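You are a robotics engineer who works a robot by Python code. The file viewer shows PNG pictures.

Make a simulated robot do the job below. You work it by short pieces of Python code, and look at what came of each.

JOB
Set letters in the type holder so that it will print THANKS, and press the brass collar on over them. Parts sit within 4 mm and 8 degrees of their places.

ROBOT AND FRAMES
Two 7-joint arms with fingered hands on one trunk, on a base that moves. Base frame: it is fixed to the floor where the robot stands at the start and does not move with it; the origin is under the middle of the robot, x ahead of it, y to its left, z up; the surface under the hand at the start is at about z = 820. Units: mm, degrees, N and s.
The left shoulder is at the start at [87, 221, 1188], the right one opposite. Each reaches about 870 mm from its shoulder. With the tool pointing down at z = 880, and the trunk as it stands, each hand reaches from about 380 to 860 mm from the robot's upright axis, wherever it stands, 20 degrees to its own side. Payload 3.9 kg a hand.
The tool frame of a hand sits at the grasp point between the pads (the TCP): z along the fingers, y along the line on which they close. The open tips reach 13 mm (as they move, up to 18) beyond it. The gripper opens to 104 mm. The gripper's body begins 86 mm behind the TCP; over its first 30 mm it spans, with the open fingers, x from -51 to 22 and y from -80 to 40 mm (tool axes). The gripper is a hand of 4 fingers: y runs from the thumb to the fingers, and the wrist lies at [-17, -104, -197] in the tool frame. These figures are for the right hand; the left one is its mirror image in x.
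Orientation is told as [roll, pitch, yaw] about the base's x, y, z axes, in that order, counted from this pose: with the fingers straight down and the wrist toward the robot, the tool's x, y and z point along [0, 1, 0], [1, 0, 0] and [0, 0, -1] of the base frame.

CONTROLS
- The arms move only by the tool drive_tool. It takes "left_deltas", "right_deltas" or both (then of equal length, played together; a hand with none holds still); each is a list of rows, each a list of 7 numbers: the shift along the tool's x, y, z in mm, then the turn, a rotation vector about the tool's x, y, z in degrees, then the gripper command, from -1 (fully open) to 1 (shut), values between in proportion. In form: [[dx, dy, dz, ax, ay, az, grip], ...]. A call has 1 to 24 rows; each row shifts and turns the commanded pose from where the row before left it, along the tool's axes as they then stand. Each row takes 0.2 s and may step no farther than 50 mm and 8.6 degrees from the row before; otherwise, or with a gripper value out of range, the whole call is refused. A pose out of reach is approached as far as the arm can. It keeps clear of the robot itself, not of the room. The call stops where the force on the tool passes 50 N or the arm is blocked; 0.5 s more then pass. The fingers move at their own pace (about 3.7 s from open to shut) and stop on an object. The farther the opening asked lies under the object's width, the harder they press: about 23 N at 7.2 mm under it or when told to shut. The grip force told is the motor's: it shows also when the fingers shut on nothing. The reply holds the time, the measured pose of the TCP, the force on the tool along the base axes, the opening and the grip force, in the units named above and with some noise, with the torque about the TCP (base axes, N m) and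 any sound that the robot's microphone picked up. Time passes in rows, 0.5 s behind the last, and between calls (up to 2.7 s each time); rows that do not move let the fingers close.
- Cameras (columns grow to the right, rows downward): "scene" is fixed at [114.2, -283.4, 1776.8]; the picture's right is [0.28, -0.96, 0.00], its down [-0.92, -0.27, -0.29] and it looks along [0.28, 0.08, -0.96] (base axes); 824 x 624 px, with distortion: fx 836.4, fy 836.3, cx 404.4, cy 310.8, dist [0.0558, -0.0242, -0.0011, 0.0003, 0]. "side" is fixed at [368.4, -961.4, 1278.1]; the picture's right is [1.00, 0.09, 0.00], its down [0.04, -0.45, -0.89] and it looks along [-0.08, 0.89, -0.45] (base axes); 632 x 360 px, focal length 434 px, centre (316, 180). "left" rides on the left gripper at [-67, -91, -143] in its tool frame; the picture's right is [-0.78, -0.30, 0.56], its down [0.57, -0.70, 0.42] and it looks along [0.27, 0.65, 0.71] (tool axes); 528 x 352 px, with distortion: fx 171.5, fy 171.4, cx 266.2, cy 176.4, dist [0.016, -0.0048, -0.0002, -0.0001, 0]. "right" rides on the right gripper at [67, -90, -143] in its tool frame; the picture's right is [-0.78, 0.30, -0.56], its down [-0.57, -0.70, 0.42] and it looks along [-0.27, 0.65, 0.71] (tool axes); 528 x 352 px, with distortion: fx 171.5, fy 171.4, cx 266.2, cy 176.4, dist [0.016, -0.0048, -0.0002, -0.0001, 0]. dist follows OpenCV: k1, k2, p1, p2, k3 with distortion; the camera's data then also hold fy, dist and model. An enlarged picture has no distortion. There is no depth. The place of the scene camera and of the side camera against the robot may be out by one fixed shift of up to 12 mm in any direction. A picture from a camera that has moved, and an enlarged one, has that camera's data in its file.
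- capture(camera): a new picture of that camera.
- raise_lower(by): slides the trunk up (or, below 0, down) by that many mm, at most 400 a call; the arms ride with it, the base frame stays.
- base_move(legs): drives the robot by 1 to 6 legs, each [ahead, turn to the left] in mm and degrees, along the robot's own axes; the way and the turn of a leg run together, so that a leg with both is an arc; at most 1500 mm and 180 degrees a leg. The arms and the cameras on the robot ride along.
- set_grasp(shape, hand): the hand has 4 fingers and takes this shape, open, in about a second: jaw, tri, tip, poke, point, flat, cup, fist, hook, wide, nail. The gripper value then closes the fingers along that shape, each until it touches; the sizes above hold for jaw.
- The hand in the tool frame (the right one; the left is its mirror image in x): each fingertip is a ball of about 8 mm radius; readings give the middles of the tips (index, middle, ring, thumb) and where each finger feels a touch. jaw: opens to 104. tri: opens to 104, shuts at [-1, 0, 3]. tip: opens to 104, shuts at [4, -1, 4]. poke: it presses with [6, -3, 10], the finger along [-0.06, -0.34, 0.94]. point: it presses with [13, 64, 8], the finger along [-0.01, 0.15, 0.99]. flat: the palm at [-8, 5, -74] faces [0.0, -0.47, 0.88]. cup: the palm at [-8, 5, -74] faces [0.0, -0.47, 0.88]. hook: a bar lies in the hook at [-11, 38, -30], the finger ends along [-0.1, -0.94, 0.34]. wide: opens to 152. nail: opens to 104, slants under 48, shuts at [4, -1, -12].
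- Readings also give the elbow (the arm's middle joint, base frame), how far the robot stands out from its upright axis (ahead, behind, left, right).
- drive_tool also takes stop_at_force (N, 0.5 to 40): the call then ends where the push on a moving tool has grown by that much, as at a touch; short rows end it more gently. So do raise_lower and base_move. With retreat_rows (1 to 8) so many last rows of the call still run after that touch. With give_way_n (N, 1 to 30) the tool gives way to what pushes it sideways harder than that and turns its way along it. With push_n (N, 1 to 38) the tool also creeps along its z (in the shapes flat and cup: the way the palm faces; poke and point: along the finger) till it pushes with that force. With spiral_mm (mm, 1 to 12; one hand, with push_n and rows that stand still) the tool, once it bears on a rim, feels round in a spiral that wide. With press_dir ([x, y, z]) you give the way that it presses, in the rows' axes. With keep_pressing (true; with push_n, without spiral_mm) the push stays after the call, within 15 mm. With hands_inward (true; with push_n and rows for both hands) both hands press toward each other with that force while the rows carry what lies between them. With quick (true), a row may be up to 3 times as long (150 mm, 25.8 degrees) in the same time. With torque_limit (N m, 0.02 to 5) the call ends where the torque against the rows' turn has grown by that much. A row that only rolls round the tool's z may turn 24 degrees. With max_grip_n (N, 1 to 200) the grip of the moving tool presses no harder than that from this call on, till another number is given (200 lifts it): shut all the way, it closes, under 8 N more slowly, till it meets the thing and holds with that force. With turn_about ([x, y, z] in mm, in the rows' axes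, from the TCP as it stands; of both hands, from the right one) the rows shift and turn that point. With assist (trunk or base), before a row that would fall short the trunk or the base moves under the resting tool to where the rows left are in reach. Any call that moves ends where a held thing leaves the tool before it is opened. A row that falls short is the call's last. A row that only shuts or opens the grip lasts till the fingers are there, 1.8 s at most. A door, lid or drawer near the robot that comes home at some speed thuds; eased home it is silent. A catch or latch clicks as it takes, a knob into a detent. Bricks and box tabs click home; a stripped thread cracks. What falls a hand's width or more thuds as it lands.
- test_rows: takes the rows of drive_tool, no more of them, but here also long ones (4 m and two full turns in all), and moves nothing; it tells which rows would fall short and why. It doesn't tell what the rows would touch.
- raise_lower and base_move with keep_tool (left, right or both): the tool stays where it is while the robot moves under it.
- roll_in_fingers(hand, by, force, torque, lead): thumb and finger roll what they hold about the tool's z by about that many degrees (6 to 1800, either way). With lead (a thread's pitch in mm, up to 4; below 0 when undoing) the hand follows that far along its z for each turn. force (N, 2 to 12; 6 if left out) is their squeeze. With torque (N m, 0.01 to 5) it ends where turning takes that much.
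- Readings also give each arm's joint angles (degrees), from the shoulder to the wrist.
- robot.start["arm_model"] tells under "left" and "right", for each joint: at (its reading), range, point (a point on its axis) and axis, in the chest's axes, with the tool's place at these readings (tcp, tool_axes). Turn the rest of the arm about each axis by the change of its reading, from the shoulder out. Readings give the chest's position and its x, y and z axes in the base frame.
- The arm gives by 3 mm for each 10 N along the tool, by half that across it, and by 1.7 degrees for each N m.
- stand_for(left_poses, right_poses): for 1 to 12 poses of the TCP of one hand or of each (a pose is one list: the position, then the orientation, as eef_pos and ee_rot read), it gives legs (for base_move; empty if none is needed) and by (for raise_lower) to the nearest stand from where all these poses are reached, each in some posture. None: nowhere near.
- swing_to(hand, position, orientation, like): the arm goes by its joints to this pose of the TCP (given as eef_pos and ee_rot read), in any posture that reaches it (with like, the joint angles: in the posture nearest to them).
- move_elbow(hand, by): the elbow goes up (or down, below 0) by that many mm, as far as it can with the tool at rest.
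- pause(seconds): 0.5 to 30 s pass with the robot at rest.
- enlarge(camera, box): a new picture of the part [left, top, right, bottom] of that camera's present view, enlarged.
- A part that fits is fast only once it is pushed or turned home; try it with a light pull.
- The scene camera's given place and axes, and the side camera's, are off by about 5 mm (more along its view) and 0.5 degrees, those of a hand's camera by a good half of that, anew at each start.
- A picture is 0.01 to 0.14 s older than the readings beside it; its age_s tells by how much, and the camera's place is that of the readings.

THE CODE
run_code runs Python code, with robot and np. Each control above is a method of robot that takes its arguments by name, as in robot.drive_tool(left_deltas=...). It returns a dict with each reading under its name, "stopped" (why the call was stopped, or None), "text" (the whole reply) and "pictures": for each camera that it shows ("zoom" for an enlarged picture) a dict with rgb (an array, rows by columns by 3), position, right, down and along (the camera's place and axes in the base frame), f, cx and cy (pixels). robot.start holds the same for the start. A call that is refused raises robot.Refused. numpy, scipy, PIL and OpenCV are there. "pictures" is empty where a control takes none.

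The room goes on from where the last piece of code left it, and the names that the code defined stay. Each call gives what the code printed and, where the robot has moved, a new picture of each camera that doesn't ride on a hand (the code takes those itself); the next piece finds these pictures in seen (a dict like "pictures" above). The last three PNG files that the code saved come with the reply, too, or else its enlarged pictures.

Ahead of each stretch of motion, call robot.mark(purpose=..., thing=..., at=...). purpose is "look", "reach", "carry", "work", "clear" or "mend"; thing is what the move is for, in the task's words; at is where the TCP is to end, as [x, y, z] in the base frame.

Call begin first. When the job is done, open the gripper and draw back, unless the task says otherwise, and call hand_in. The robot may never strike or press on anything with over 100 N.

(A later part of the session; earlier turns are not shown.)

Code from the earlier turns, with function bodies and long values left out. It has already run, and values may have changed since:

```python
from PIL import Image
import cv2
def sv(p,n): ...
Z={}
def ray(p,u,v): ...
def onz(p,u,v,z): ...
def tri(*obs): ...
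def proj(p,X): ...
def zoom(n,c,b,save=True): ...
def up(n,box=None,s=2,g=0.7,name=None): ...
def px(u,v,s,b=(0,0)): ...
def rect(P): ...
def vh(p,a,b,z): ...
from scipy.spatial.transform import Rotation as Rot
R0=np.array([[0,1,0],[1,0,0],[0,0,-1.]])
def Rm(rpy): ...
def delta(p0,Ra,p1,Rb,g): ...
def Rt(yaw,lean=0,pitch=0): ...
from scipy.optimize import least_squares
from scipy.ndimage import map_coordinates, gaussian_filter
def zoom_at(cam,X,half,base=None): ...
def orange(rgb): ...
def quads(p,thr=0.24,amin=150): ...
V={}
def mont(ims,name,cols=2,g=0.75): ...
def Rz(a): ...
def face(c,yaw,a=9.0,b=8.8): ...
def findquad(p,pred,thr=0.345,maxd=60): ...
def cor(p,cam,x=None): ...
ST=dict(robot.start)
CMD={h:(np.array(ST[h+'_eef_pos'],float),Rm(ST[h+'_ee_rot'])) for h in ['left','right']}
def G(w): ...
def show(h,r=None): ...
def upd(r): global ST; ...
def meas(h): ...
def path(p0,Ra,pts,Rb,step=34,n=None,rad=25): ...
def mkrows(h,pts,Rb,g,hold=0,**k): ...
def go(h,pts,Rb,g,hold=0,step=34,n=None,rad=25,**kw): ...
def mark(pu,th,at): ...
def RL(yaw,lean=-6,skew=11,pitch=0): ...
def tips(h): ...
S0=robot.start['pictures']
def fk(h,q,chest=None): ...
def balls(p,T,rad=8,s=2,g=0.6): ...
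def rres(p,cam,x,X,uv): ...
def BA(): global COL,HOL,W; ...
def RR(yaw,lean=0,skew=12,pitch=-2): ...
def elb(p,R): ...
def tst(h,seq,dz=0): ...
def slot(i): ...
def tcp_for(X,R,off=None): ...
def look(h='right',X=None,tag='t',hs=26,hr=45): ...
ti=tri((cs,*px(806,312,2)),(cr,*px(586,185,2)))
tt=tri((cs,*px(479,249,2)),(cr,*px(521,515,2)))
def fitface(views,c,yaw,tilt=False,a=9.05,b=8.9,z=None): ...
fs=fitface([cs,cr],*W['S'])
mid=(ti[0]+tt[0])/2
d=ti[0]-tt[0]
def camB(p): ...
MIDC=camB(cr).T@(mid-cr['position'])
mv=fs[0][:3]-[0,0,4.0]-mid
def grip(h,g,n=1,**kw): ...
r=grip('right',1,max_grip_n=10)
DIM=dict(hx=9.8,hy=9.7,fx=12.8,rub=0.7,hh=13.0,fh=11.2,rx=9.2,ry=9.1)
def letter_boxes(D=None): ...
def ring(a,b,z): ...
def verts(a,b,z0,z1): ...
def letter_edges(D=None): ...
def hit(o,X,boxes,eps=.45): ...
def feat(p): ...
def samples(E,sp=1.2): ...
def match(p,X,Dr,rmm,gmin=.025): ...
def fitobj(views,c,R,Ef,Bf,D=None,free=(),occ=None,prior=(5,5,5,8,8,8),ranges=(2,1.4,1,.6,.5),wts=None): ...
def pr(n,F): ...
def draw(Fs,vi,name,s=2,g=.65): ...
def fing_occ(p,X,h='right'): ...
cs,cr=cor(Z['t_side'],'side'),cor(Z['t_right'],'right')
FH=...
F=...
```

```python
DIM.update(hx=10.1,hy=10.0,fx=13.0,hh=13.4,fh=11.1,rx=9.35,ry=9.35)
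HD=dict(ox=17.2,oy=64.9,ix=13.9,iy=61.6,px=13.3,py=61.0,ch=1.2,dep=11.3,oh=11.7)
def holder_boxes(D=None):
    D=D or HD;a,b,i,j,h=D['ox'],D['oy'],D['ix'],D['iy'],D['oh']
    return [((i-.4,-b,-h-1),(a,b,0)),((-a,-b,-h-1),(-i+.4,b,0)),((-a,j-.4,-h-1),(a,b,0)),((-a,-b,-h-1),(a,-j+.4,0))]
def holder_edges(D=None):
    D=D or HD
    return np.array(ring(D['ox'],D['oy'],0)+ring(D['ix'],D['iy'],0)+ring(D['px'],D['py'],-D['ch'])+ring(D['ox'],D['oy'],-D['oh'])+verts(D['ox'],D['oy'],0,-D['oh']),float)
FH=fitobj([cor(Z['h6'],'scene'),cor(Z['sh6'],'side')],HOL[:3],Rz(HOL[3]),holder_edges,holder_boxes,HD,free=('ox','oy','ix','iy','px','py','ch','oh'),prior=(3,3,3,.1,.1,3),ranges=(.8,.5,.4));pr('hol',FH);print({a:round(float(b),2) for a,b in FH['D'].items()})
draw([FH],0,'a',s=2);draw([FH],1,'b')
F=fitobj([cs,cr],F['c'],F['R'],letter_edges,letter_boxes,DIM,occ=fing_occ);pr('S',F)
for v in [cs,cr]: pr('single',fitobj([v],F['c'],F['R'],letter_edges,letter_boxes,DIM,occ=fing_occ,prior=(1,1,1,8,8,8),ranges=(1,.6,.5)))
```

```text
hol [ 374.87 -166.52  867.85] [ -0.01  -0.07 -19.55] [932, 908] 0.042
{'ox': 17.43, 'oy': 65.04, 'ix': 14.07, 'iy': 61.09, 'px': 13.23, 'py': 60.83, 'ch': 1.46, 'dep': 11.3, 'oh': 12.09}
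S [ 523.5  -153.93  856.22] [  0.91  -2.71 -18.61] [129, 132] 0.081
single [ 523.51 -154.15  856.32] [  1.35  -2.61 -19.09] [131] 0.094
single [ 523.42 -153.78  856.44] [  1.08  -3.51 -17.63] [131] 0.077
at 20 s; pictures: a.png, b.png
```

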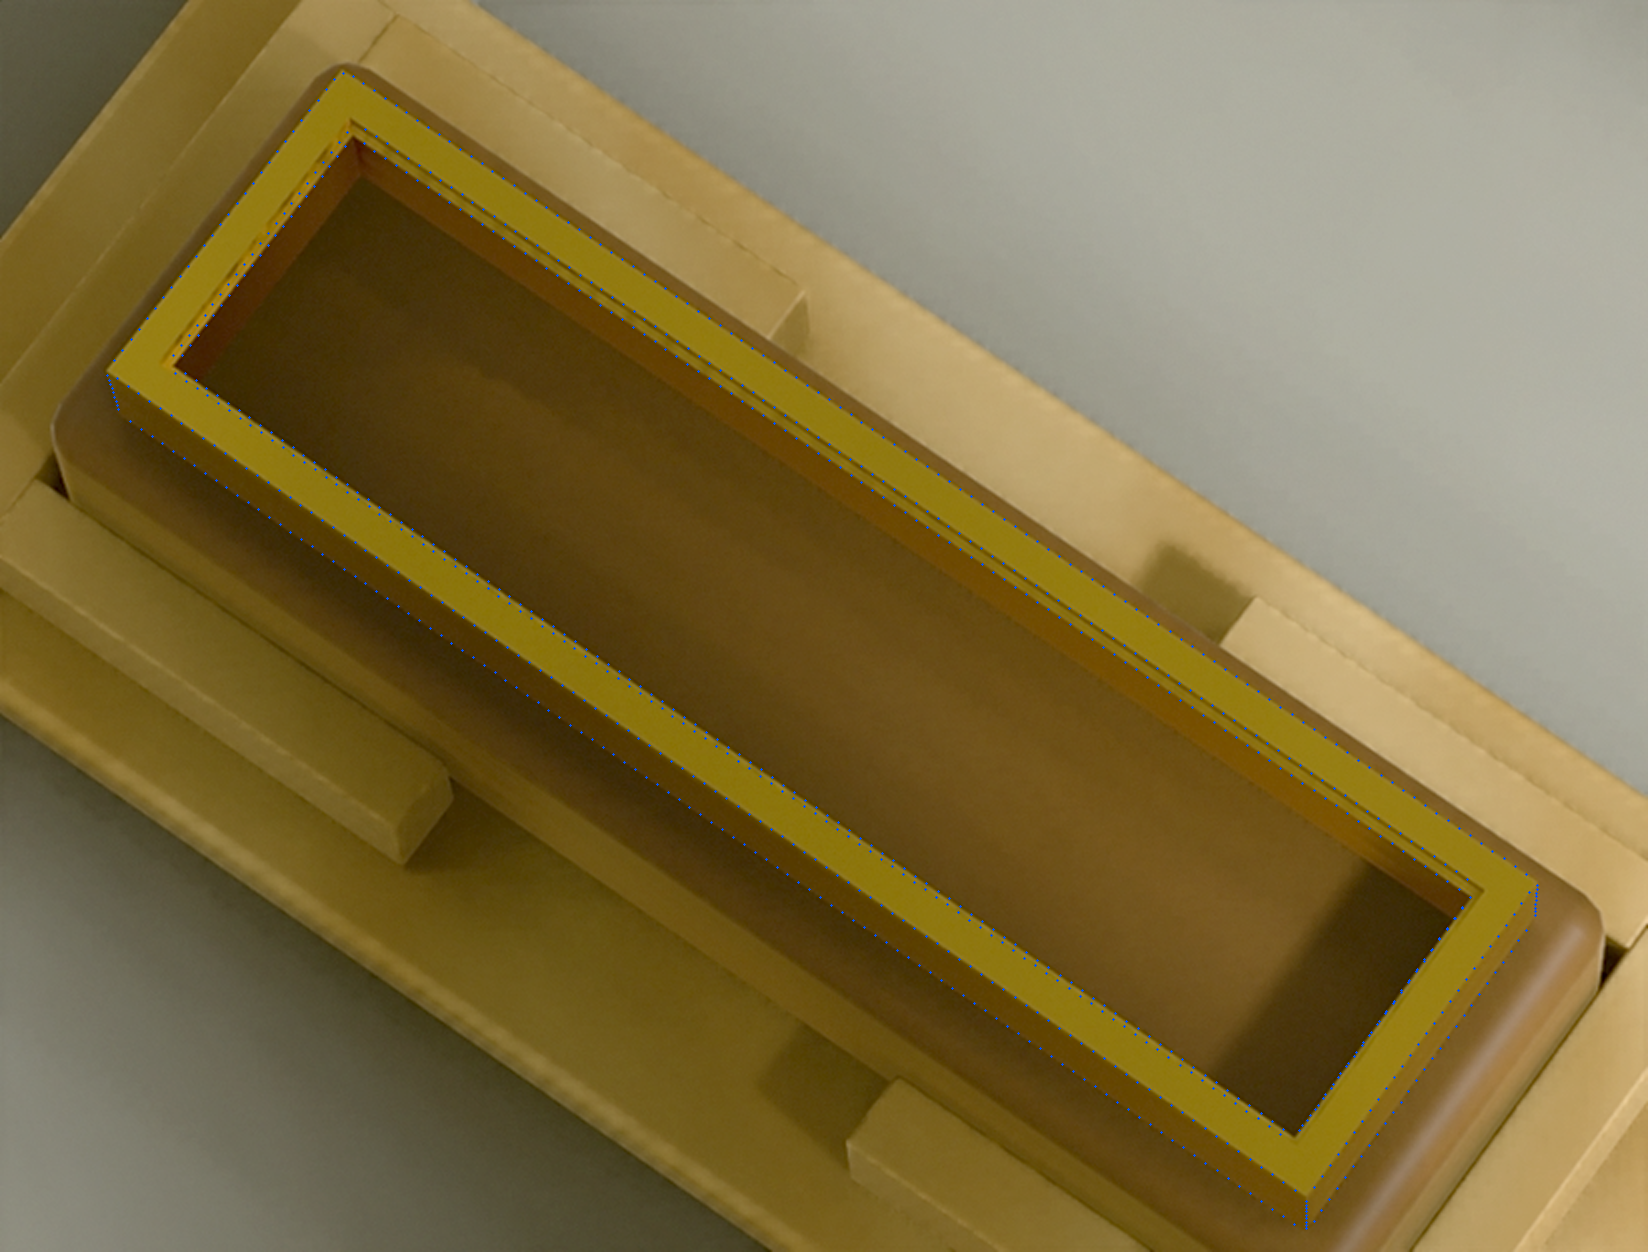

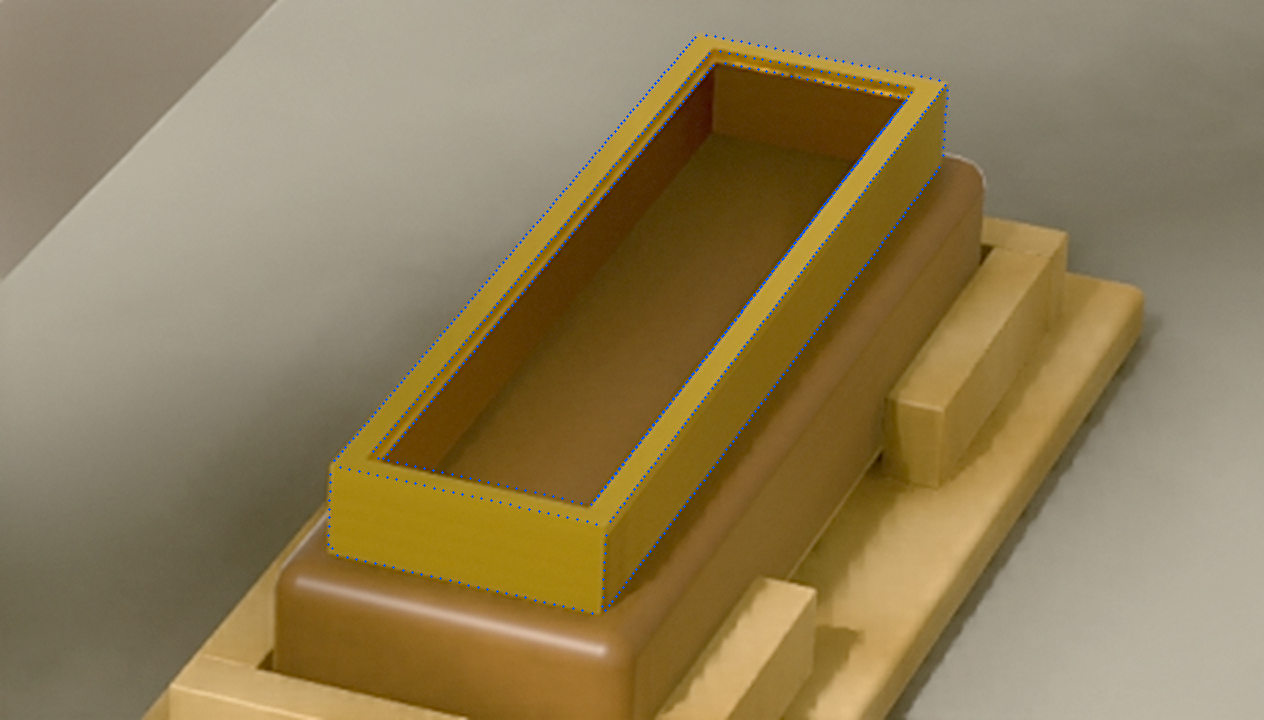

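```python
HD.update(ox=17.4,oy=65.05,ix=14.15,iy=61.8,px=13.35,py=61.0,ch=1.4,oh=12.0)
HC=FH['c'].copy();HR=Rz(-19.55);LH=25.2
def place_cmd(F,c,R,h='right'):
    p,Q=CMD[h];dR=R@F['R'].T
    return np.array(c)+dR@(p-F['c']),dR@Q
def inhand(F,h='right'): p,Q=CMD[h];return Q.T@(F['c']-p),Q.T@F['R']
def pred(ih,h='right'): p,Q=CMD[h];return p+Q@ih[0],Q@ih[1]
def incam(F,p): B=camB(p);return B.T@(F['c']-p['position']),B.T@F['R']
def rebase(p,Fh):
    dR=HR@Fh['R'].T;q=dict(p);q.update(position=HC+dR@(p['position']-Fh['c']),right=dR@p['right'],down=dR@p['down'],along=dR@p['along']);return q
PLACED={}
def occ_all(objs):
    def f(p,X):
        o=fing_occ(p,X)
        for c,R in objs: o|=hit(R.T@(p['position']-c),(X-c)@R,letter_boxes(),eps=-1.)
        return o
    return f
def hrel(F):
    return HR.T@(F['c']+F['R']@[0,0,-LH]-HC),Rot.from_matrix(HR.T@F['R']).as_euler('xyz',degrees=True)
def measure(IC,pic=True):
    base=cor(robot.capture(camera='right')['pictures']['right'],'right');B=camB(base);c=base['position']+B@IC[0];R=B@IC[1]
    cs=cor(zoom_at('side',c-[0,0,20],28,cor(S0['side'],'side')),'side');cr=cor(zoom_at('right',c-[0,0,12],30,base),'right');cw=cor(zoom_at('right',(c-[0,0,20]+HC)/2,70,base),'right')
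    Fh=fitobj([cw],HC,HR,holder_edges,holder_boxes,HD,occ=occ_all([(c,R)]+list(PLACED.values())),prior=(2,2,2,.2,.2,.4),ranges=(2,1.4,1,.6,.5))
    print('holder seen by hand cam',HR.T@(Fh['c']-HC),Fh['e'],Fh['n'],Fh['med'])
    cr=rebase(cr,Fh);B=camB(cr);c=cr['position']+B@IC[0];R=B@IC[1]
    o1=occ_all(list(PLACED.values()))
    oc=lambda p,X:o1(p,X)|hit(HR.T@(p['position']-HC),(X-HC)@HR,holder_boxes(),eps=-.3)
    F=fitobj([cs,cr],c,R,letter_edges,letter_boxes,DIM,occ=oc,ranges=(1.5,1.2,.9,.6,.5));print('letter foot in holder',*hrel(F),F['n'],F['med'],'moved in hand',F['c']-c)
    for v in [cs,cr]: print('   single',*hrel(fitobj([v],F['c'],F['R'],letter_edges,letter_boxes,DIM,occ=oc,prior=(.5,.5,.5,8,8,8),ranges=(.8,.5))))
    if pic: draw([F],0,'a');draw([F],1,'b');draw([Fh],0,'c')
    return F,incam(F,cr)
IC=incam(F,cr)
tc=HC+HR@[0,49.8,7+LH];p1,R1=place_cmd(F,tc,HR);p0=CMD['right'][0];print(p1,Rot.from_matrix(R1@R0.T).as_euler('xyz',degrees=True))
mark('carry','letter S',p1-[0,0,18])
r=go('right',[[p0[0],p0[1],p1[2]+14],p1+[0,0,14],p1],R1,1,hold=1,step=30)
F,IC=measure(IC)
```

```text
[ 393.36 -125.51  898.49] [ -1.07   0.49 -32.22]
t 22.8 stop None | pos [392.1, -125.4, 897.1] rot [-1.1, 0.7, -32.3] F [0.3, 0.2, -0.5] T [0.0, 0.01, 0.02] w 15.1 gf 10.4 
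   tips [[7.8, 11.9, 3.9], [-11.3, -2.7, -57.0], [-29.6, -4.2, -63.6], [-0.6, -17.6, 2.0]] {'right_touch': [[7.6, 6.9, 3.8], None, None, [1.4, -11.9, 2.4]]} cmd [ 393.36 -125.51  898.49]
holder seen by hand cam [ 0.36 -0.42  0.07] [  0.15   0.09 -20.75] [468] 0.258
letter foot in holder [ 0.07 48.98  6.73] [-0.15  2.43  2.87] [130, 135] 0.087 moved in hand [-0.13 -0.56 -0.85]
   single [ 0.06 48.95  6.69] [-0.03  2.11  2.87]
   single [ 0.23 49.01  7.08] [-0.59  2.44  3.92]
at 23 s; pictures: scene, side, a.png, b.png, c.png
```

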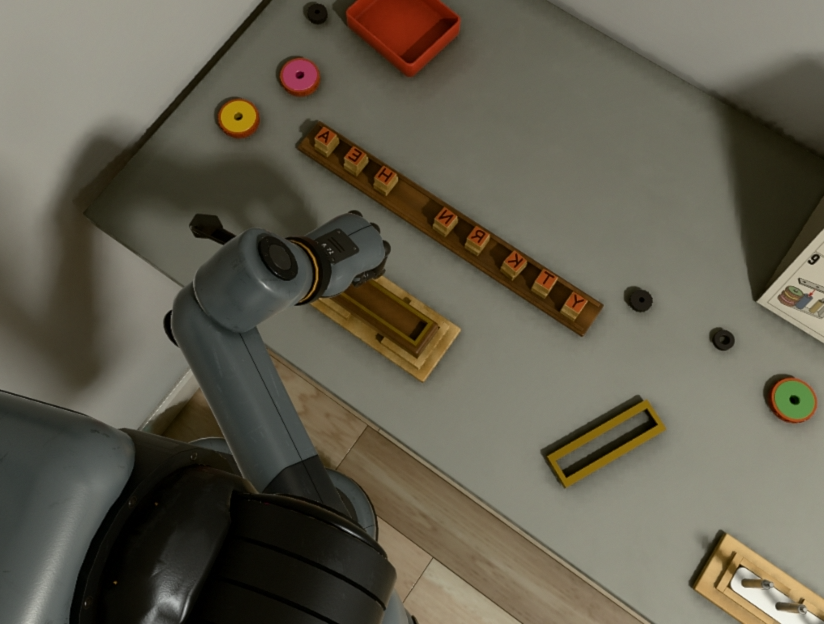

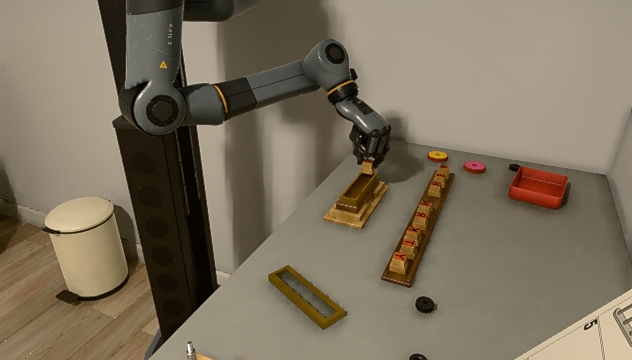

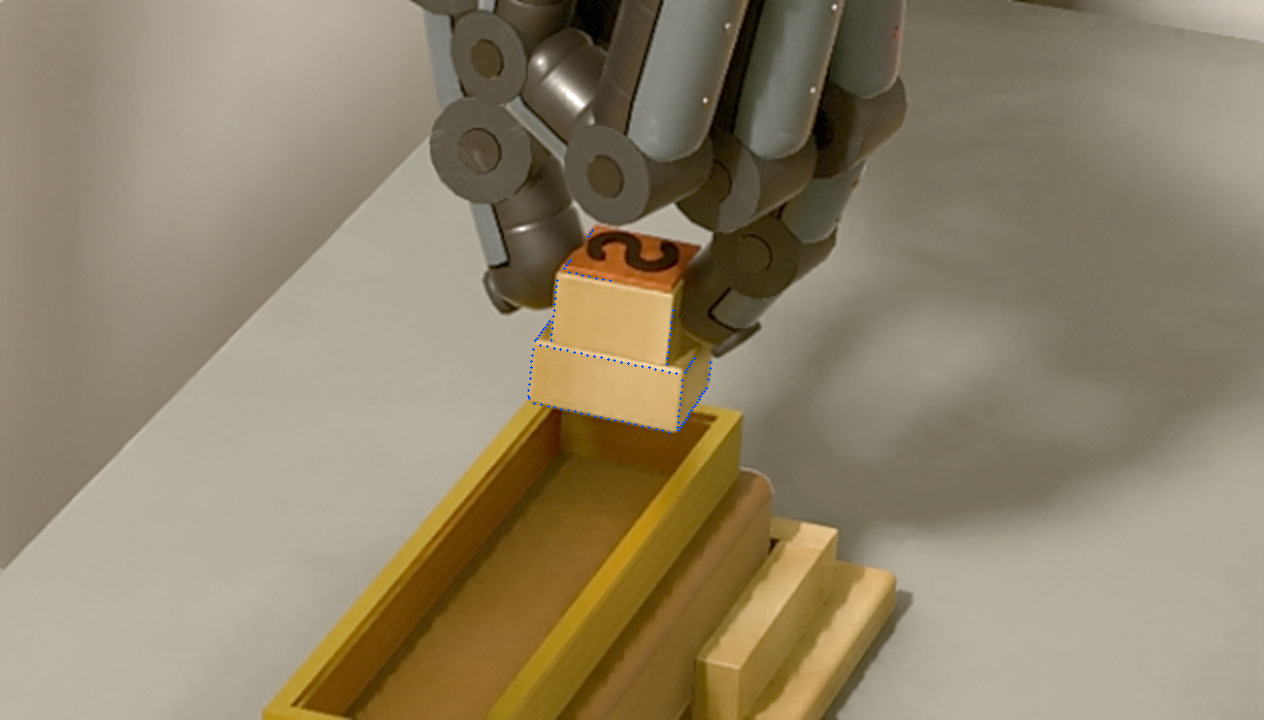

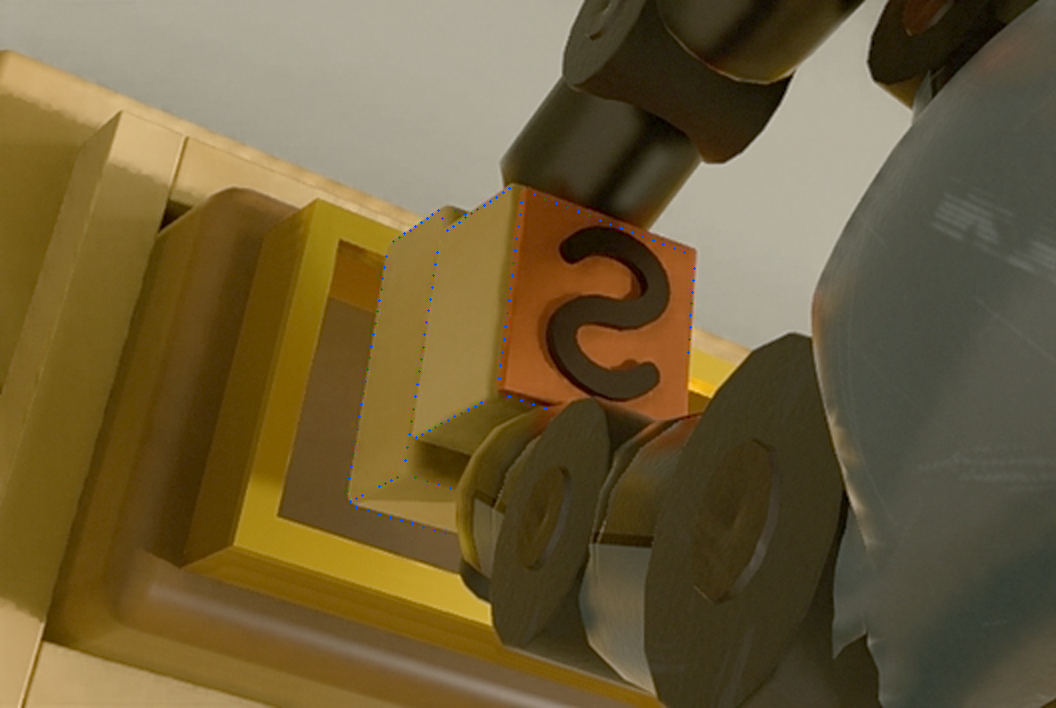

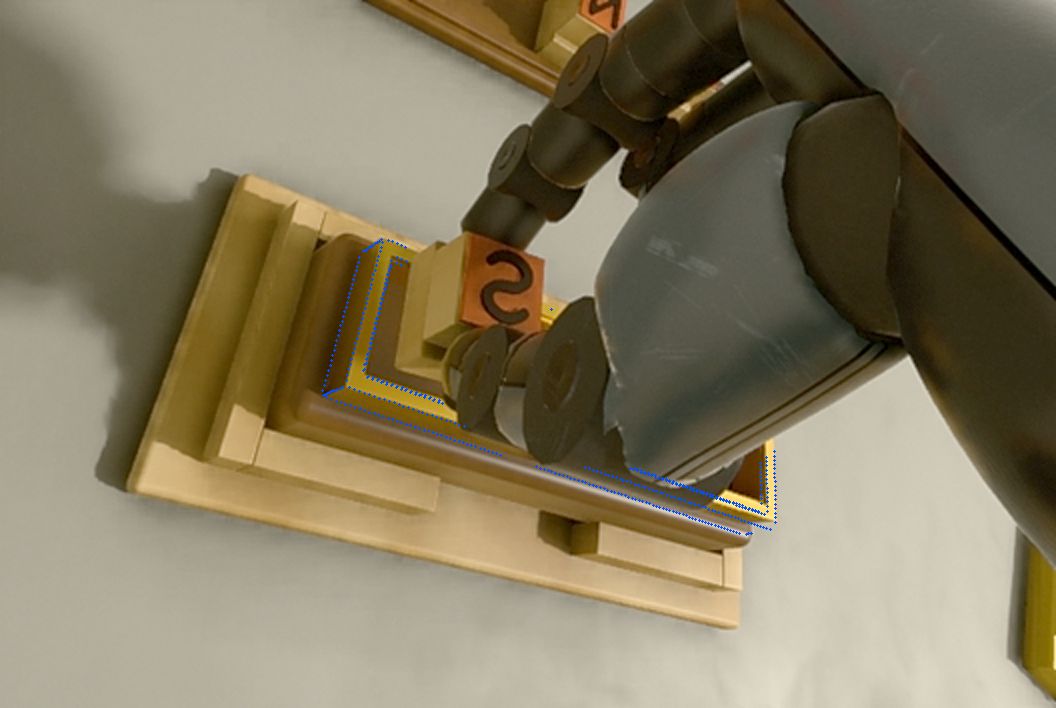

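```python
base=cor(robot.capture(camera='right')['pictures']['right'],'right');B=camB(base);c=base['position']+B@IC[0]
cw=zoom_at('right',(c-[0,0,20]+HC)/2,70,base)
poly=np.array([(520,470),(515,360),(545,300),(590,285),(600,220),(640,180),(700,100),(740,-200),(1500,-200),(1500,900),(1056,600),(900,370),(800,420),(745,470),(715,515),(650,492),(590,470)])/2
HPOLY=((poly-[cw['cx'],cw['cy']])/cw['f']).astype(np.float32)
_fo=fing_occ
def fing_occ(p,X,h='right'):
    o=_fo(p,X)
    if np.linalg.norm(p['position']-meas('right')[0])<250:
        c=(X-p['position'])@camB(p);n=c[:,:2]/c[:,2:]
        o=o|np.array([cv2.pointPolygonTest(HPOLY*1000,(float(a*1000),float(b*1000)),False)>0 for a,b in n])
    return o
def holder_edges(D=None):
    D=D or HD
    return np.array(ring(D['ox'],D['oy'],0)+ring(D['ix'],D['iy'],0)[:2]+ring(D['ox'],D['oy'],-D['oh'])+verts(D['ox'],D['oy'],0,-D['oh']),float)
F,IC=measure(IC)
```

```text
holder seen by hand cam [ 0.57 -0.44  0.06] [  0.09   0.12 -20.49] [294] 0.184
letter foot in holder [ 0.08 48.96  6.72] [-0.01  2.58  2.77] [130, 135] 0.083 moved in hand [ 0.07 -0.08 -0.07]
   single [ 0.06 48.92  6.71] [0.04 2.29 2.83]
   single [ 0.26 48.99  7.06] [-0.5   2.43  3.71]
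at 23 s; pictures: a.png, b.png, c.png
```

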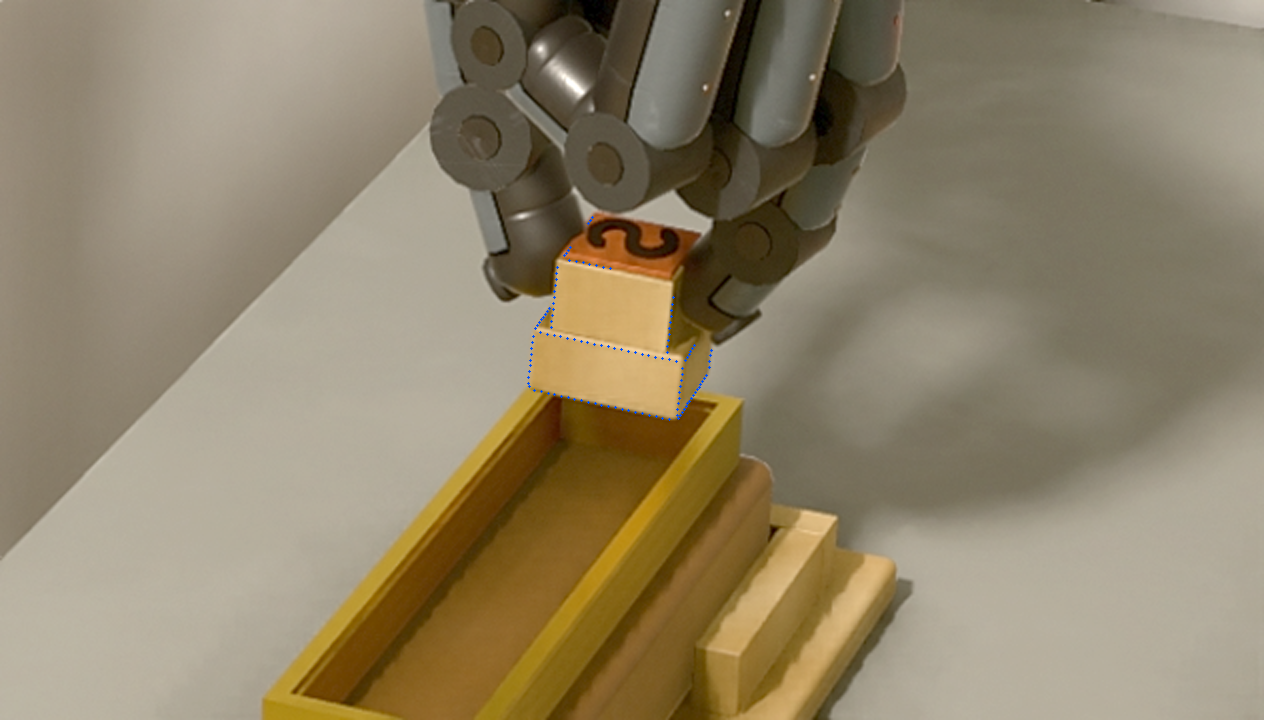

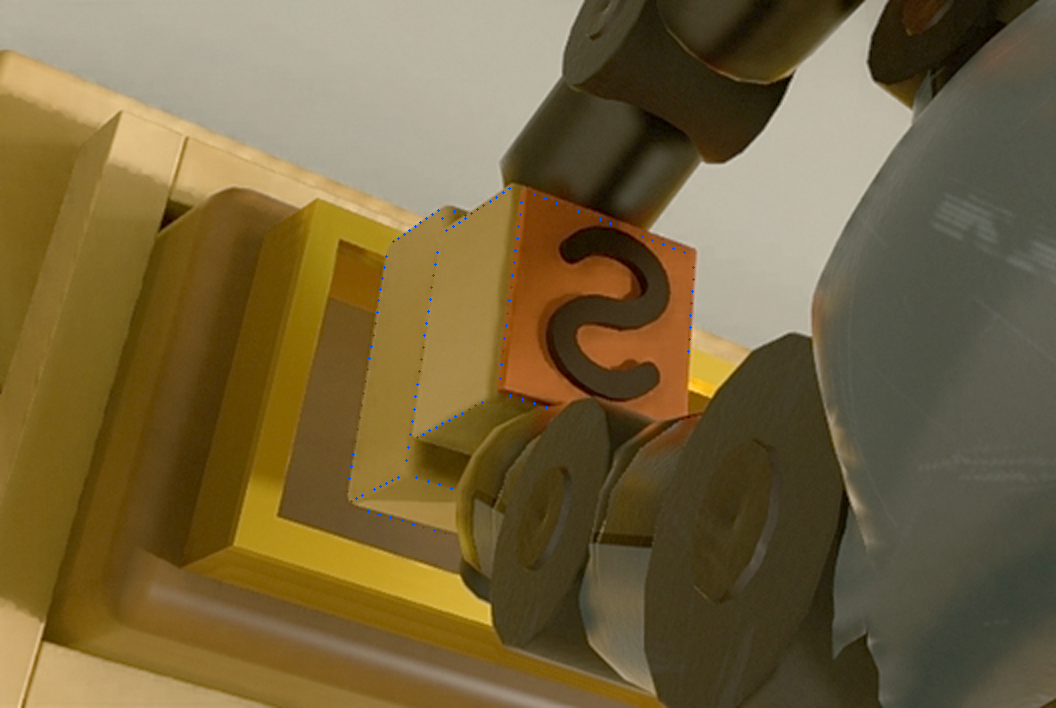

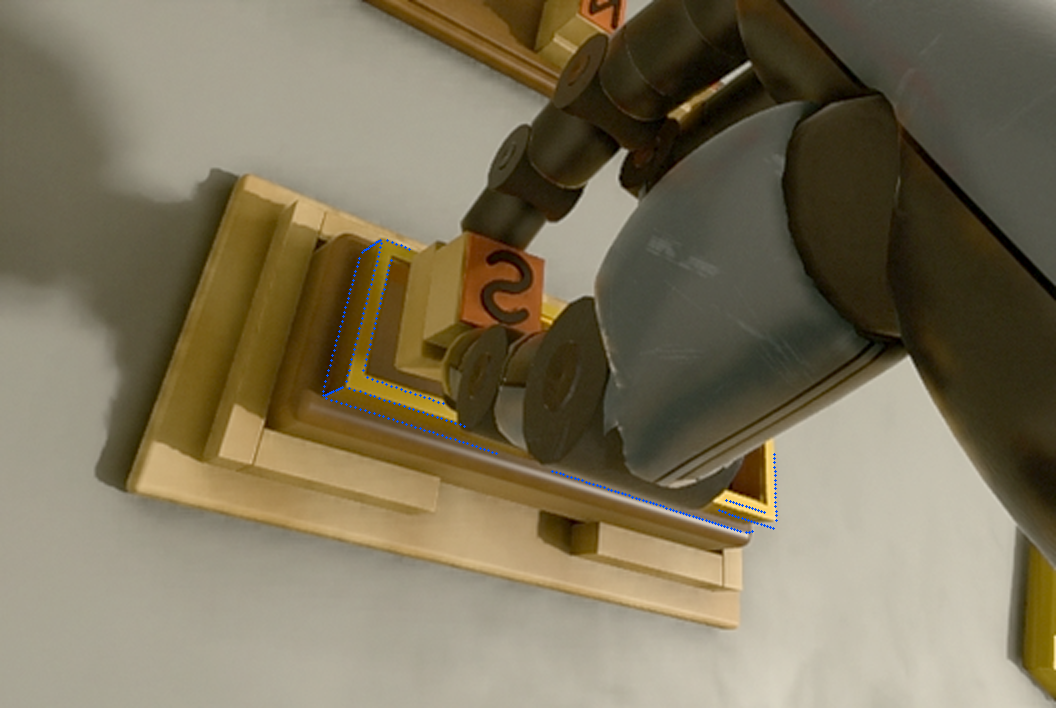

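```python
def holder_edges(D=None):
    D=D or HD
    return np.array(ring(D['ox'],D['oy'],0)+ring(D['ix'],D['iy'],0)[:2]+ring(D['ox'],D['oy'],-D['oh'])[:1]+verts(D['ox'],D['oy'],0,-D['oh']),float)
F,IC=measure(IC,False)
p1,R1=place_cmd(F,HC+HR@[0,49.6,1.0+LH],HR)
r=go('right',[p1],R1,1,n=2,stop_at_force=4)
F,IC=measure(IC)
```

```text
holder seen by hand cam [ 1.77 -0.64 -0.47] [ -0.04  -0.1  -19.59] [198] 0.125
letter foot in holder [ 0.13 48.85  6.78] [0.08 2.54 2.51] [131, 135] 0.081 moved in hand [ 0.23 -0.34 -0.57]
   single [ 0.12 48.75  6.79] [-0.01  2.23  2.84]
   single [ 0.05 48.96  7.27] [-0.28  2.71  2.91]
t 23.7 stop None | pos [391.9, -123.2, 892.3] rot [-0.4, -2.2, -34.7] F [-0.4, -0.3, -0.3] T [0.02, -0.01, 0.02] w 15.1 gf 10.1 
   tips [[7.8, 11.9, 3.9], [-11.3, -2.7, -57.0], [-29.6, -4.2, -63.6], [-0.6, -17.6, 2.0]] {'right_touch': [[7.1, 6.9, 4.0], None, None, [1.4, -12.2, 1.6]]} cmd [ 392.28 -124.45  892.84]
holder seen by hand cam [ 0.58 -1.93 -1.12] [  0.06  -0.1  -19.56] [186] 0.107
letter foot in holder [-0.58 50.26  2.53] [-0.21 -0.53 -0.12] [122, 129] 0.072 moved in hand [ 0.21 -0.73 -1.3 ]
   single [-0.58 49.96  2.51] [-0.7  -0.79  0.33]
   single [-0.75 50.44  2.99] [-0.38 -0.01  0.32]
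at 24 s; pictures: scene, side, a.png, b.png, c.png
```

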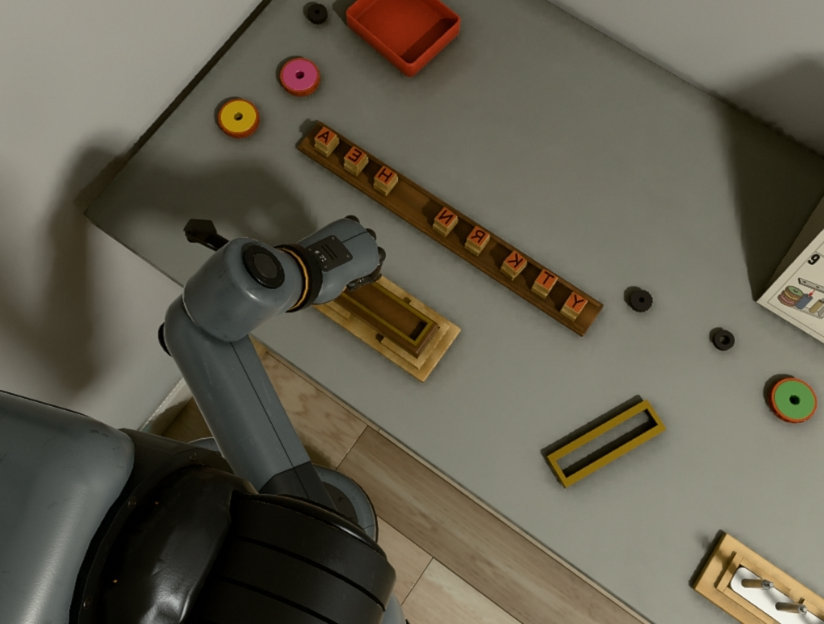

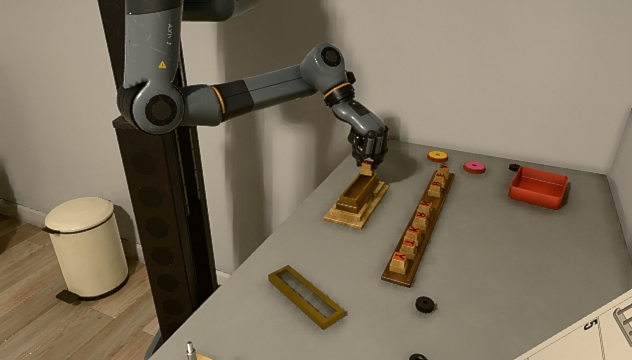

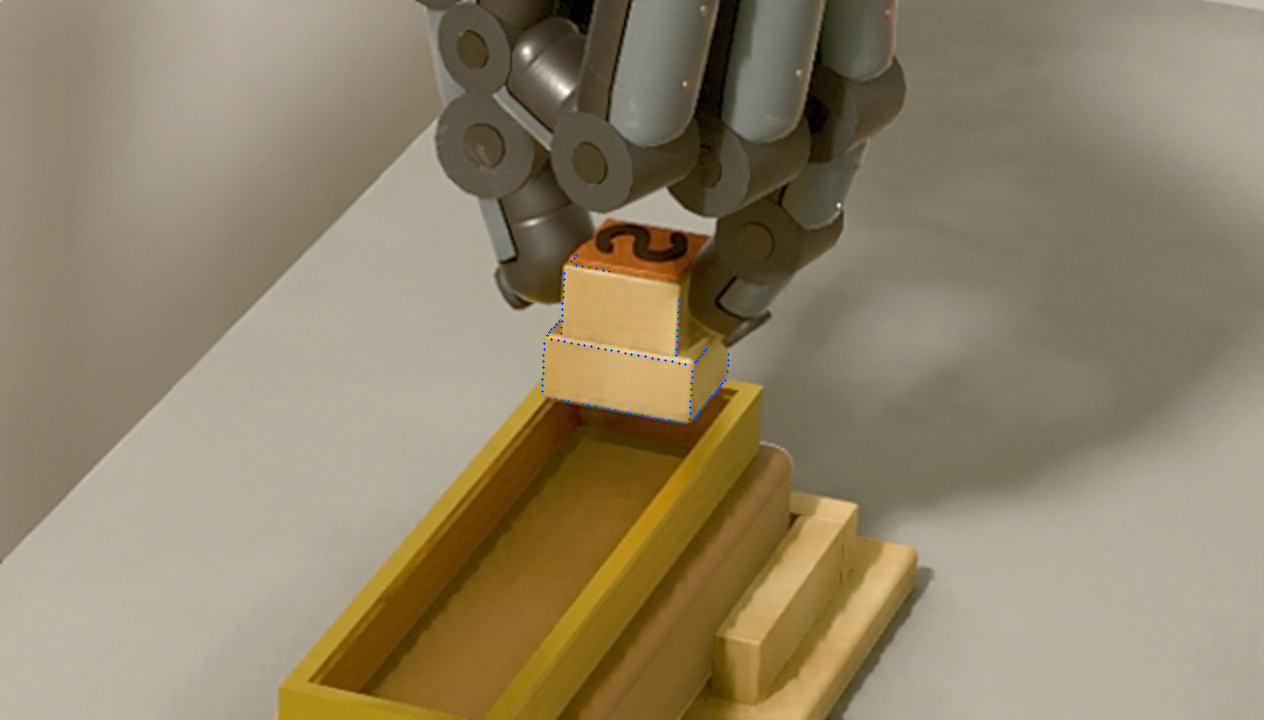

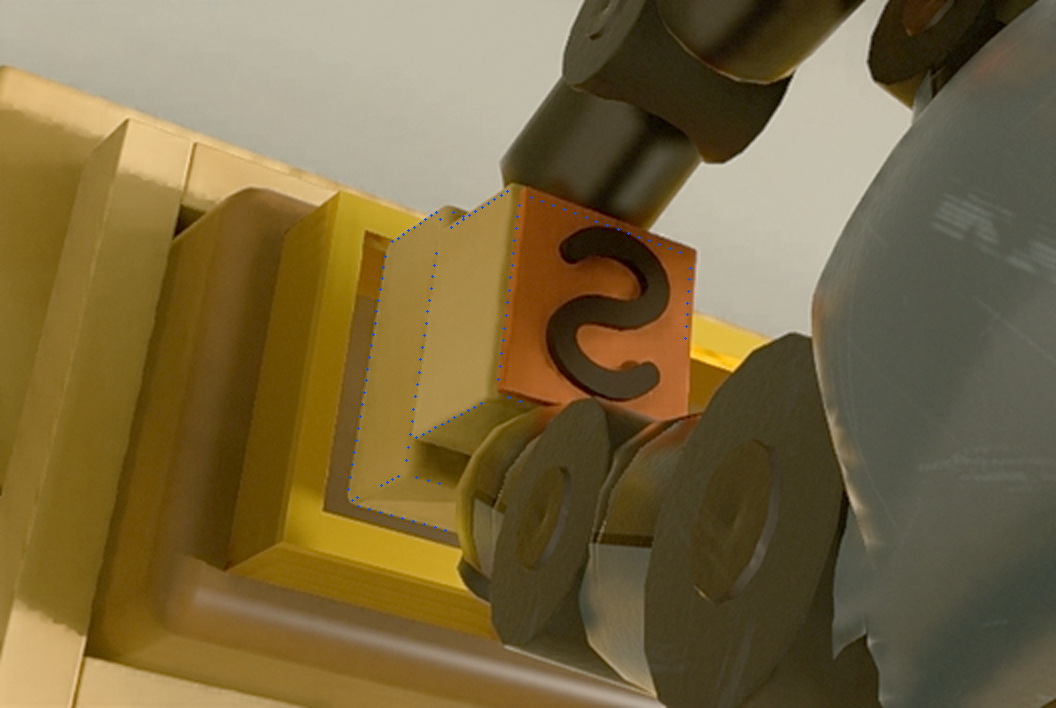

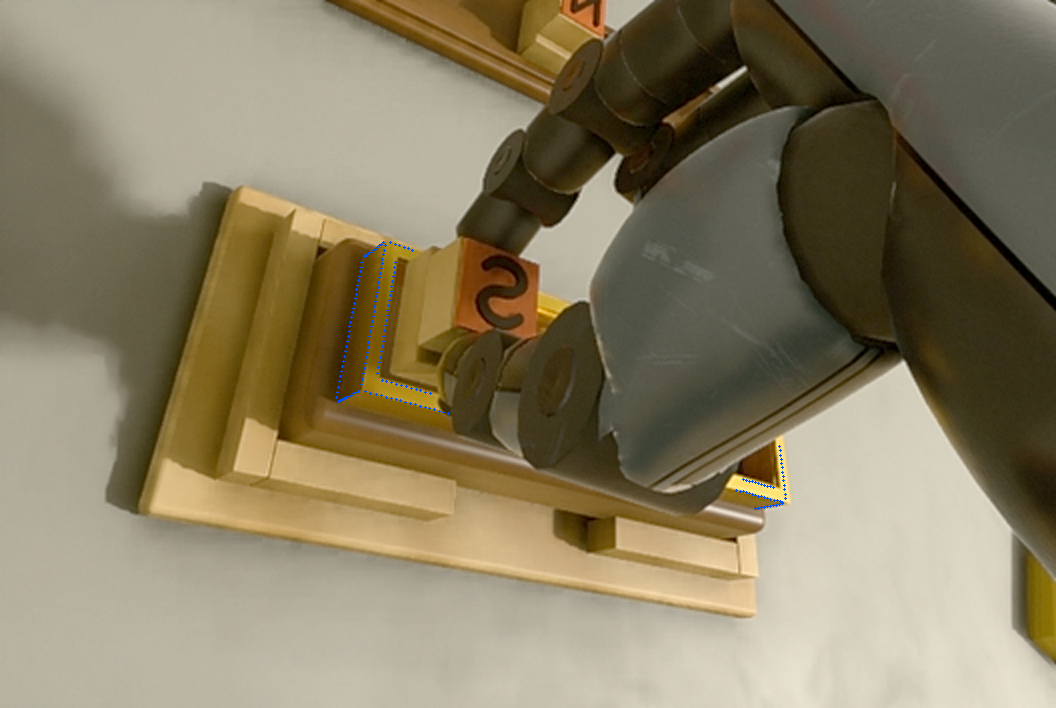

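```python
p0=CMD['right'][0]
r=go('right',[p0+HR@[.55,0,-2.5],p0+HR@[.55,.1,-7],p0+HR@[.55,.8,-13.2]],None,1,n=5,rad=1,stop_at_force=4)
F,IC=measure(IC)
```

```text
t 25.1 stop None | pos [392.1, -124.5, 878.9] rot [-0.6, -2.1, -34.7] F [-0.4, -0.1, 0.2] T [0.03, 0.02, 0.02] w 15.0 gf 10.1 
   tips [[7.8, 11.9, 3.9], [-11.3, -2.7, -57.0], [-29.6, -4.2, -63.6], [0.2, -18.9, 2.9]] {'right_touch': [[7.4, 6.8, 4.1], None, None, [2.2, -12.3, 3.3]]} cmd [ 393.07 -123.88  879.64]
holder seen by hand cam [ 1.74 -1.4  -2.26] [  0.43  -0.03 -19.64] [196] 0.119
letter foot in holder [  0.41  49.64 -11.16] [-1.08 -1.64 -1.03] [89, 91] 0.153 moved in hand [ 0.14  0.05 -0.44]
   single [  0.33  49.11 -11.21] [-2.   -1.92  0.03]
   single [  0.48  49.82 -10.71] [-1.2  -1.37 -0.19]
at 25 s; pictures: scene, side, a.png, b.png, c.png
```

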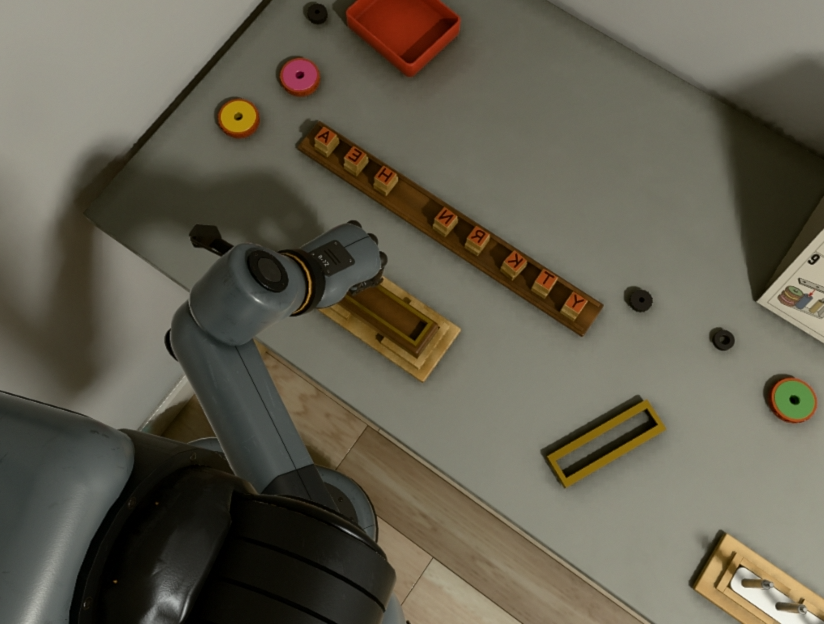

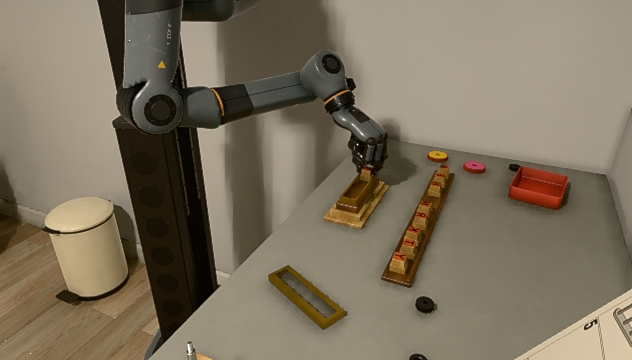

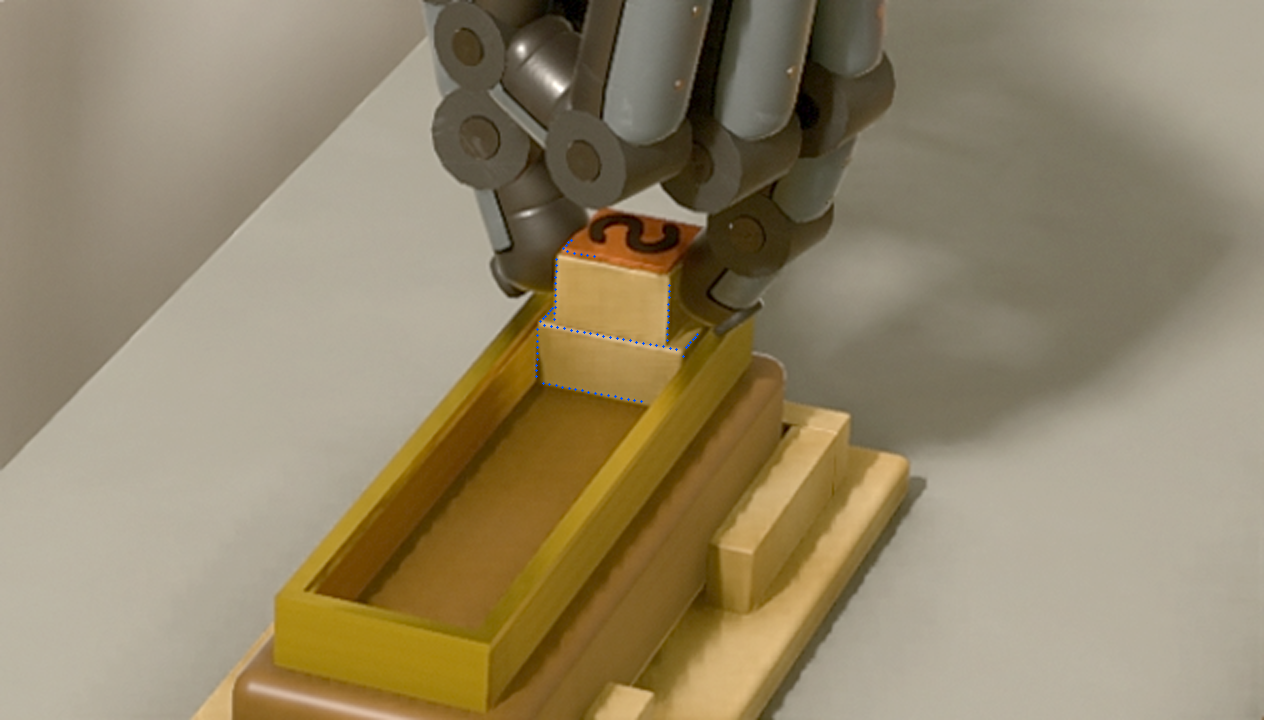

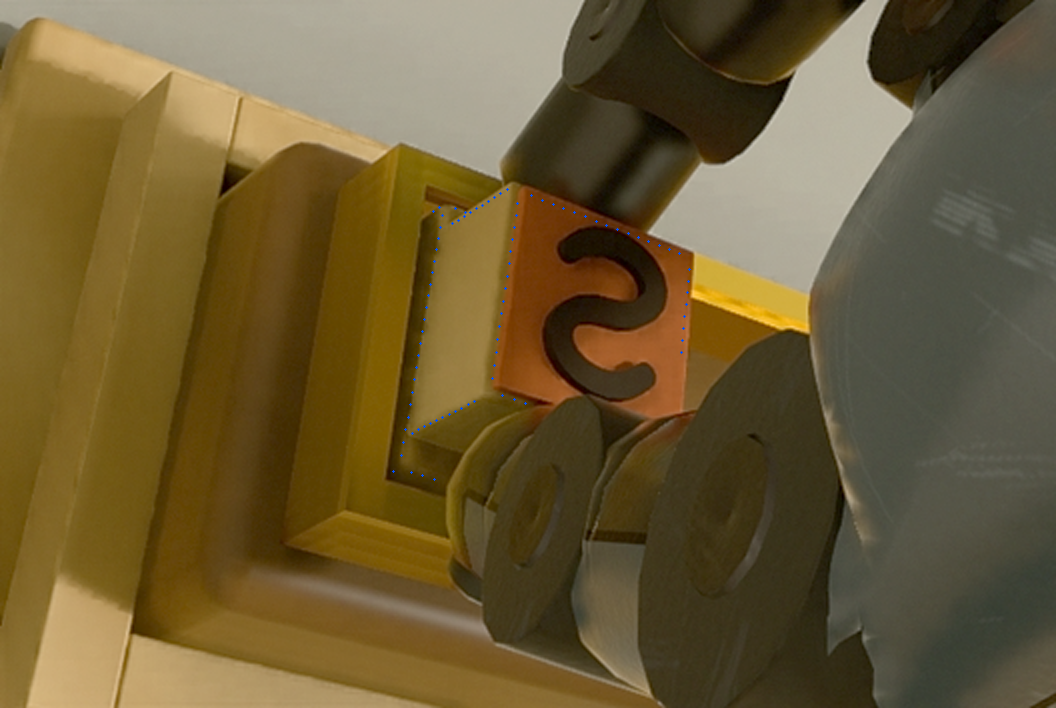

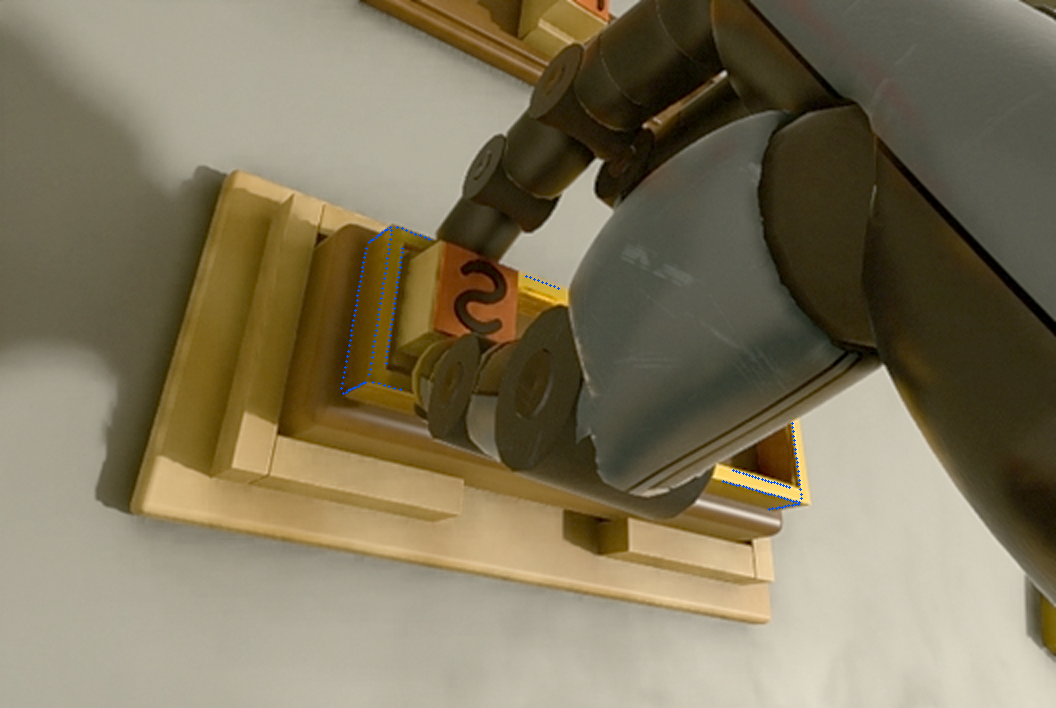

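```python
p0=CMD['right'][0]
r=go('right',[p0+HR@[-.1,1.7,0]],None,1,n=2,stop_at_force=3)
F,IC=measure(IC)
```

```text
t 25.8 stop None | pos [393.7, -123.1, 878.1] rot [-0.6, -2.1, -34.7] F [-0.7, -1.1, 1.5] T [0.0, 0.04, -0.01] w 14.9 gf 9.9 
   tips [[7.8, 11.9, 3.9], [-11.3, -2.7, -57.0], [-29.6, -4.2, -63.6], [0.2, -18.9, 2.9]] {'right_touch': [[7.2, 7.5, 4.0], None, None, [2.2, -12.5, 2.4]]} cmd [ 393.54 -122.25  879.64]
holder seen by hand cam [ 1.13 -0.11 -0.48] [ -0.08  -0.13 -18.68] [200] 0.198
letter foot in holder [  3.16  49.04 -12.36] [-3.24 -1.16 -1.63] [61, 81] 0.088 moved in hand [0.33 0.5  0.66]
   single [  3.31  49.19 -12.41] [-3.24 -0.49 -4.57]
   single [  3.23  49.21 -12.1 ] [-3.13 -1.69 -1.53]
at 26 s; pictures: scene, side, a.png, b.png, c.png
```

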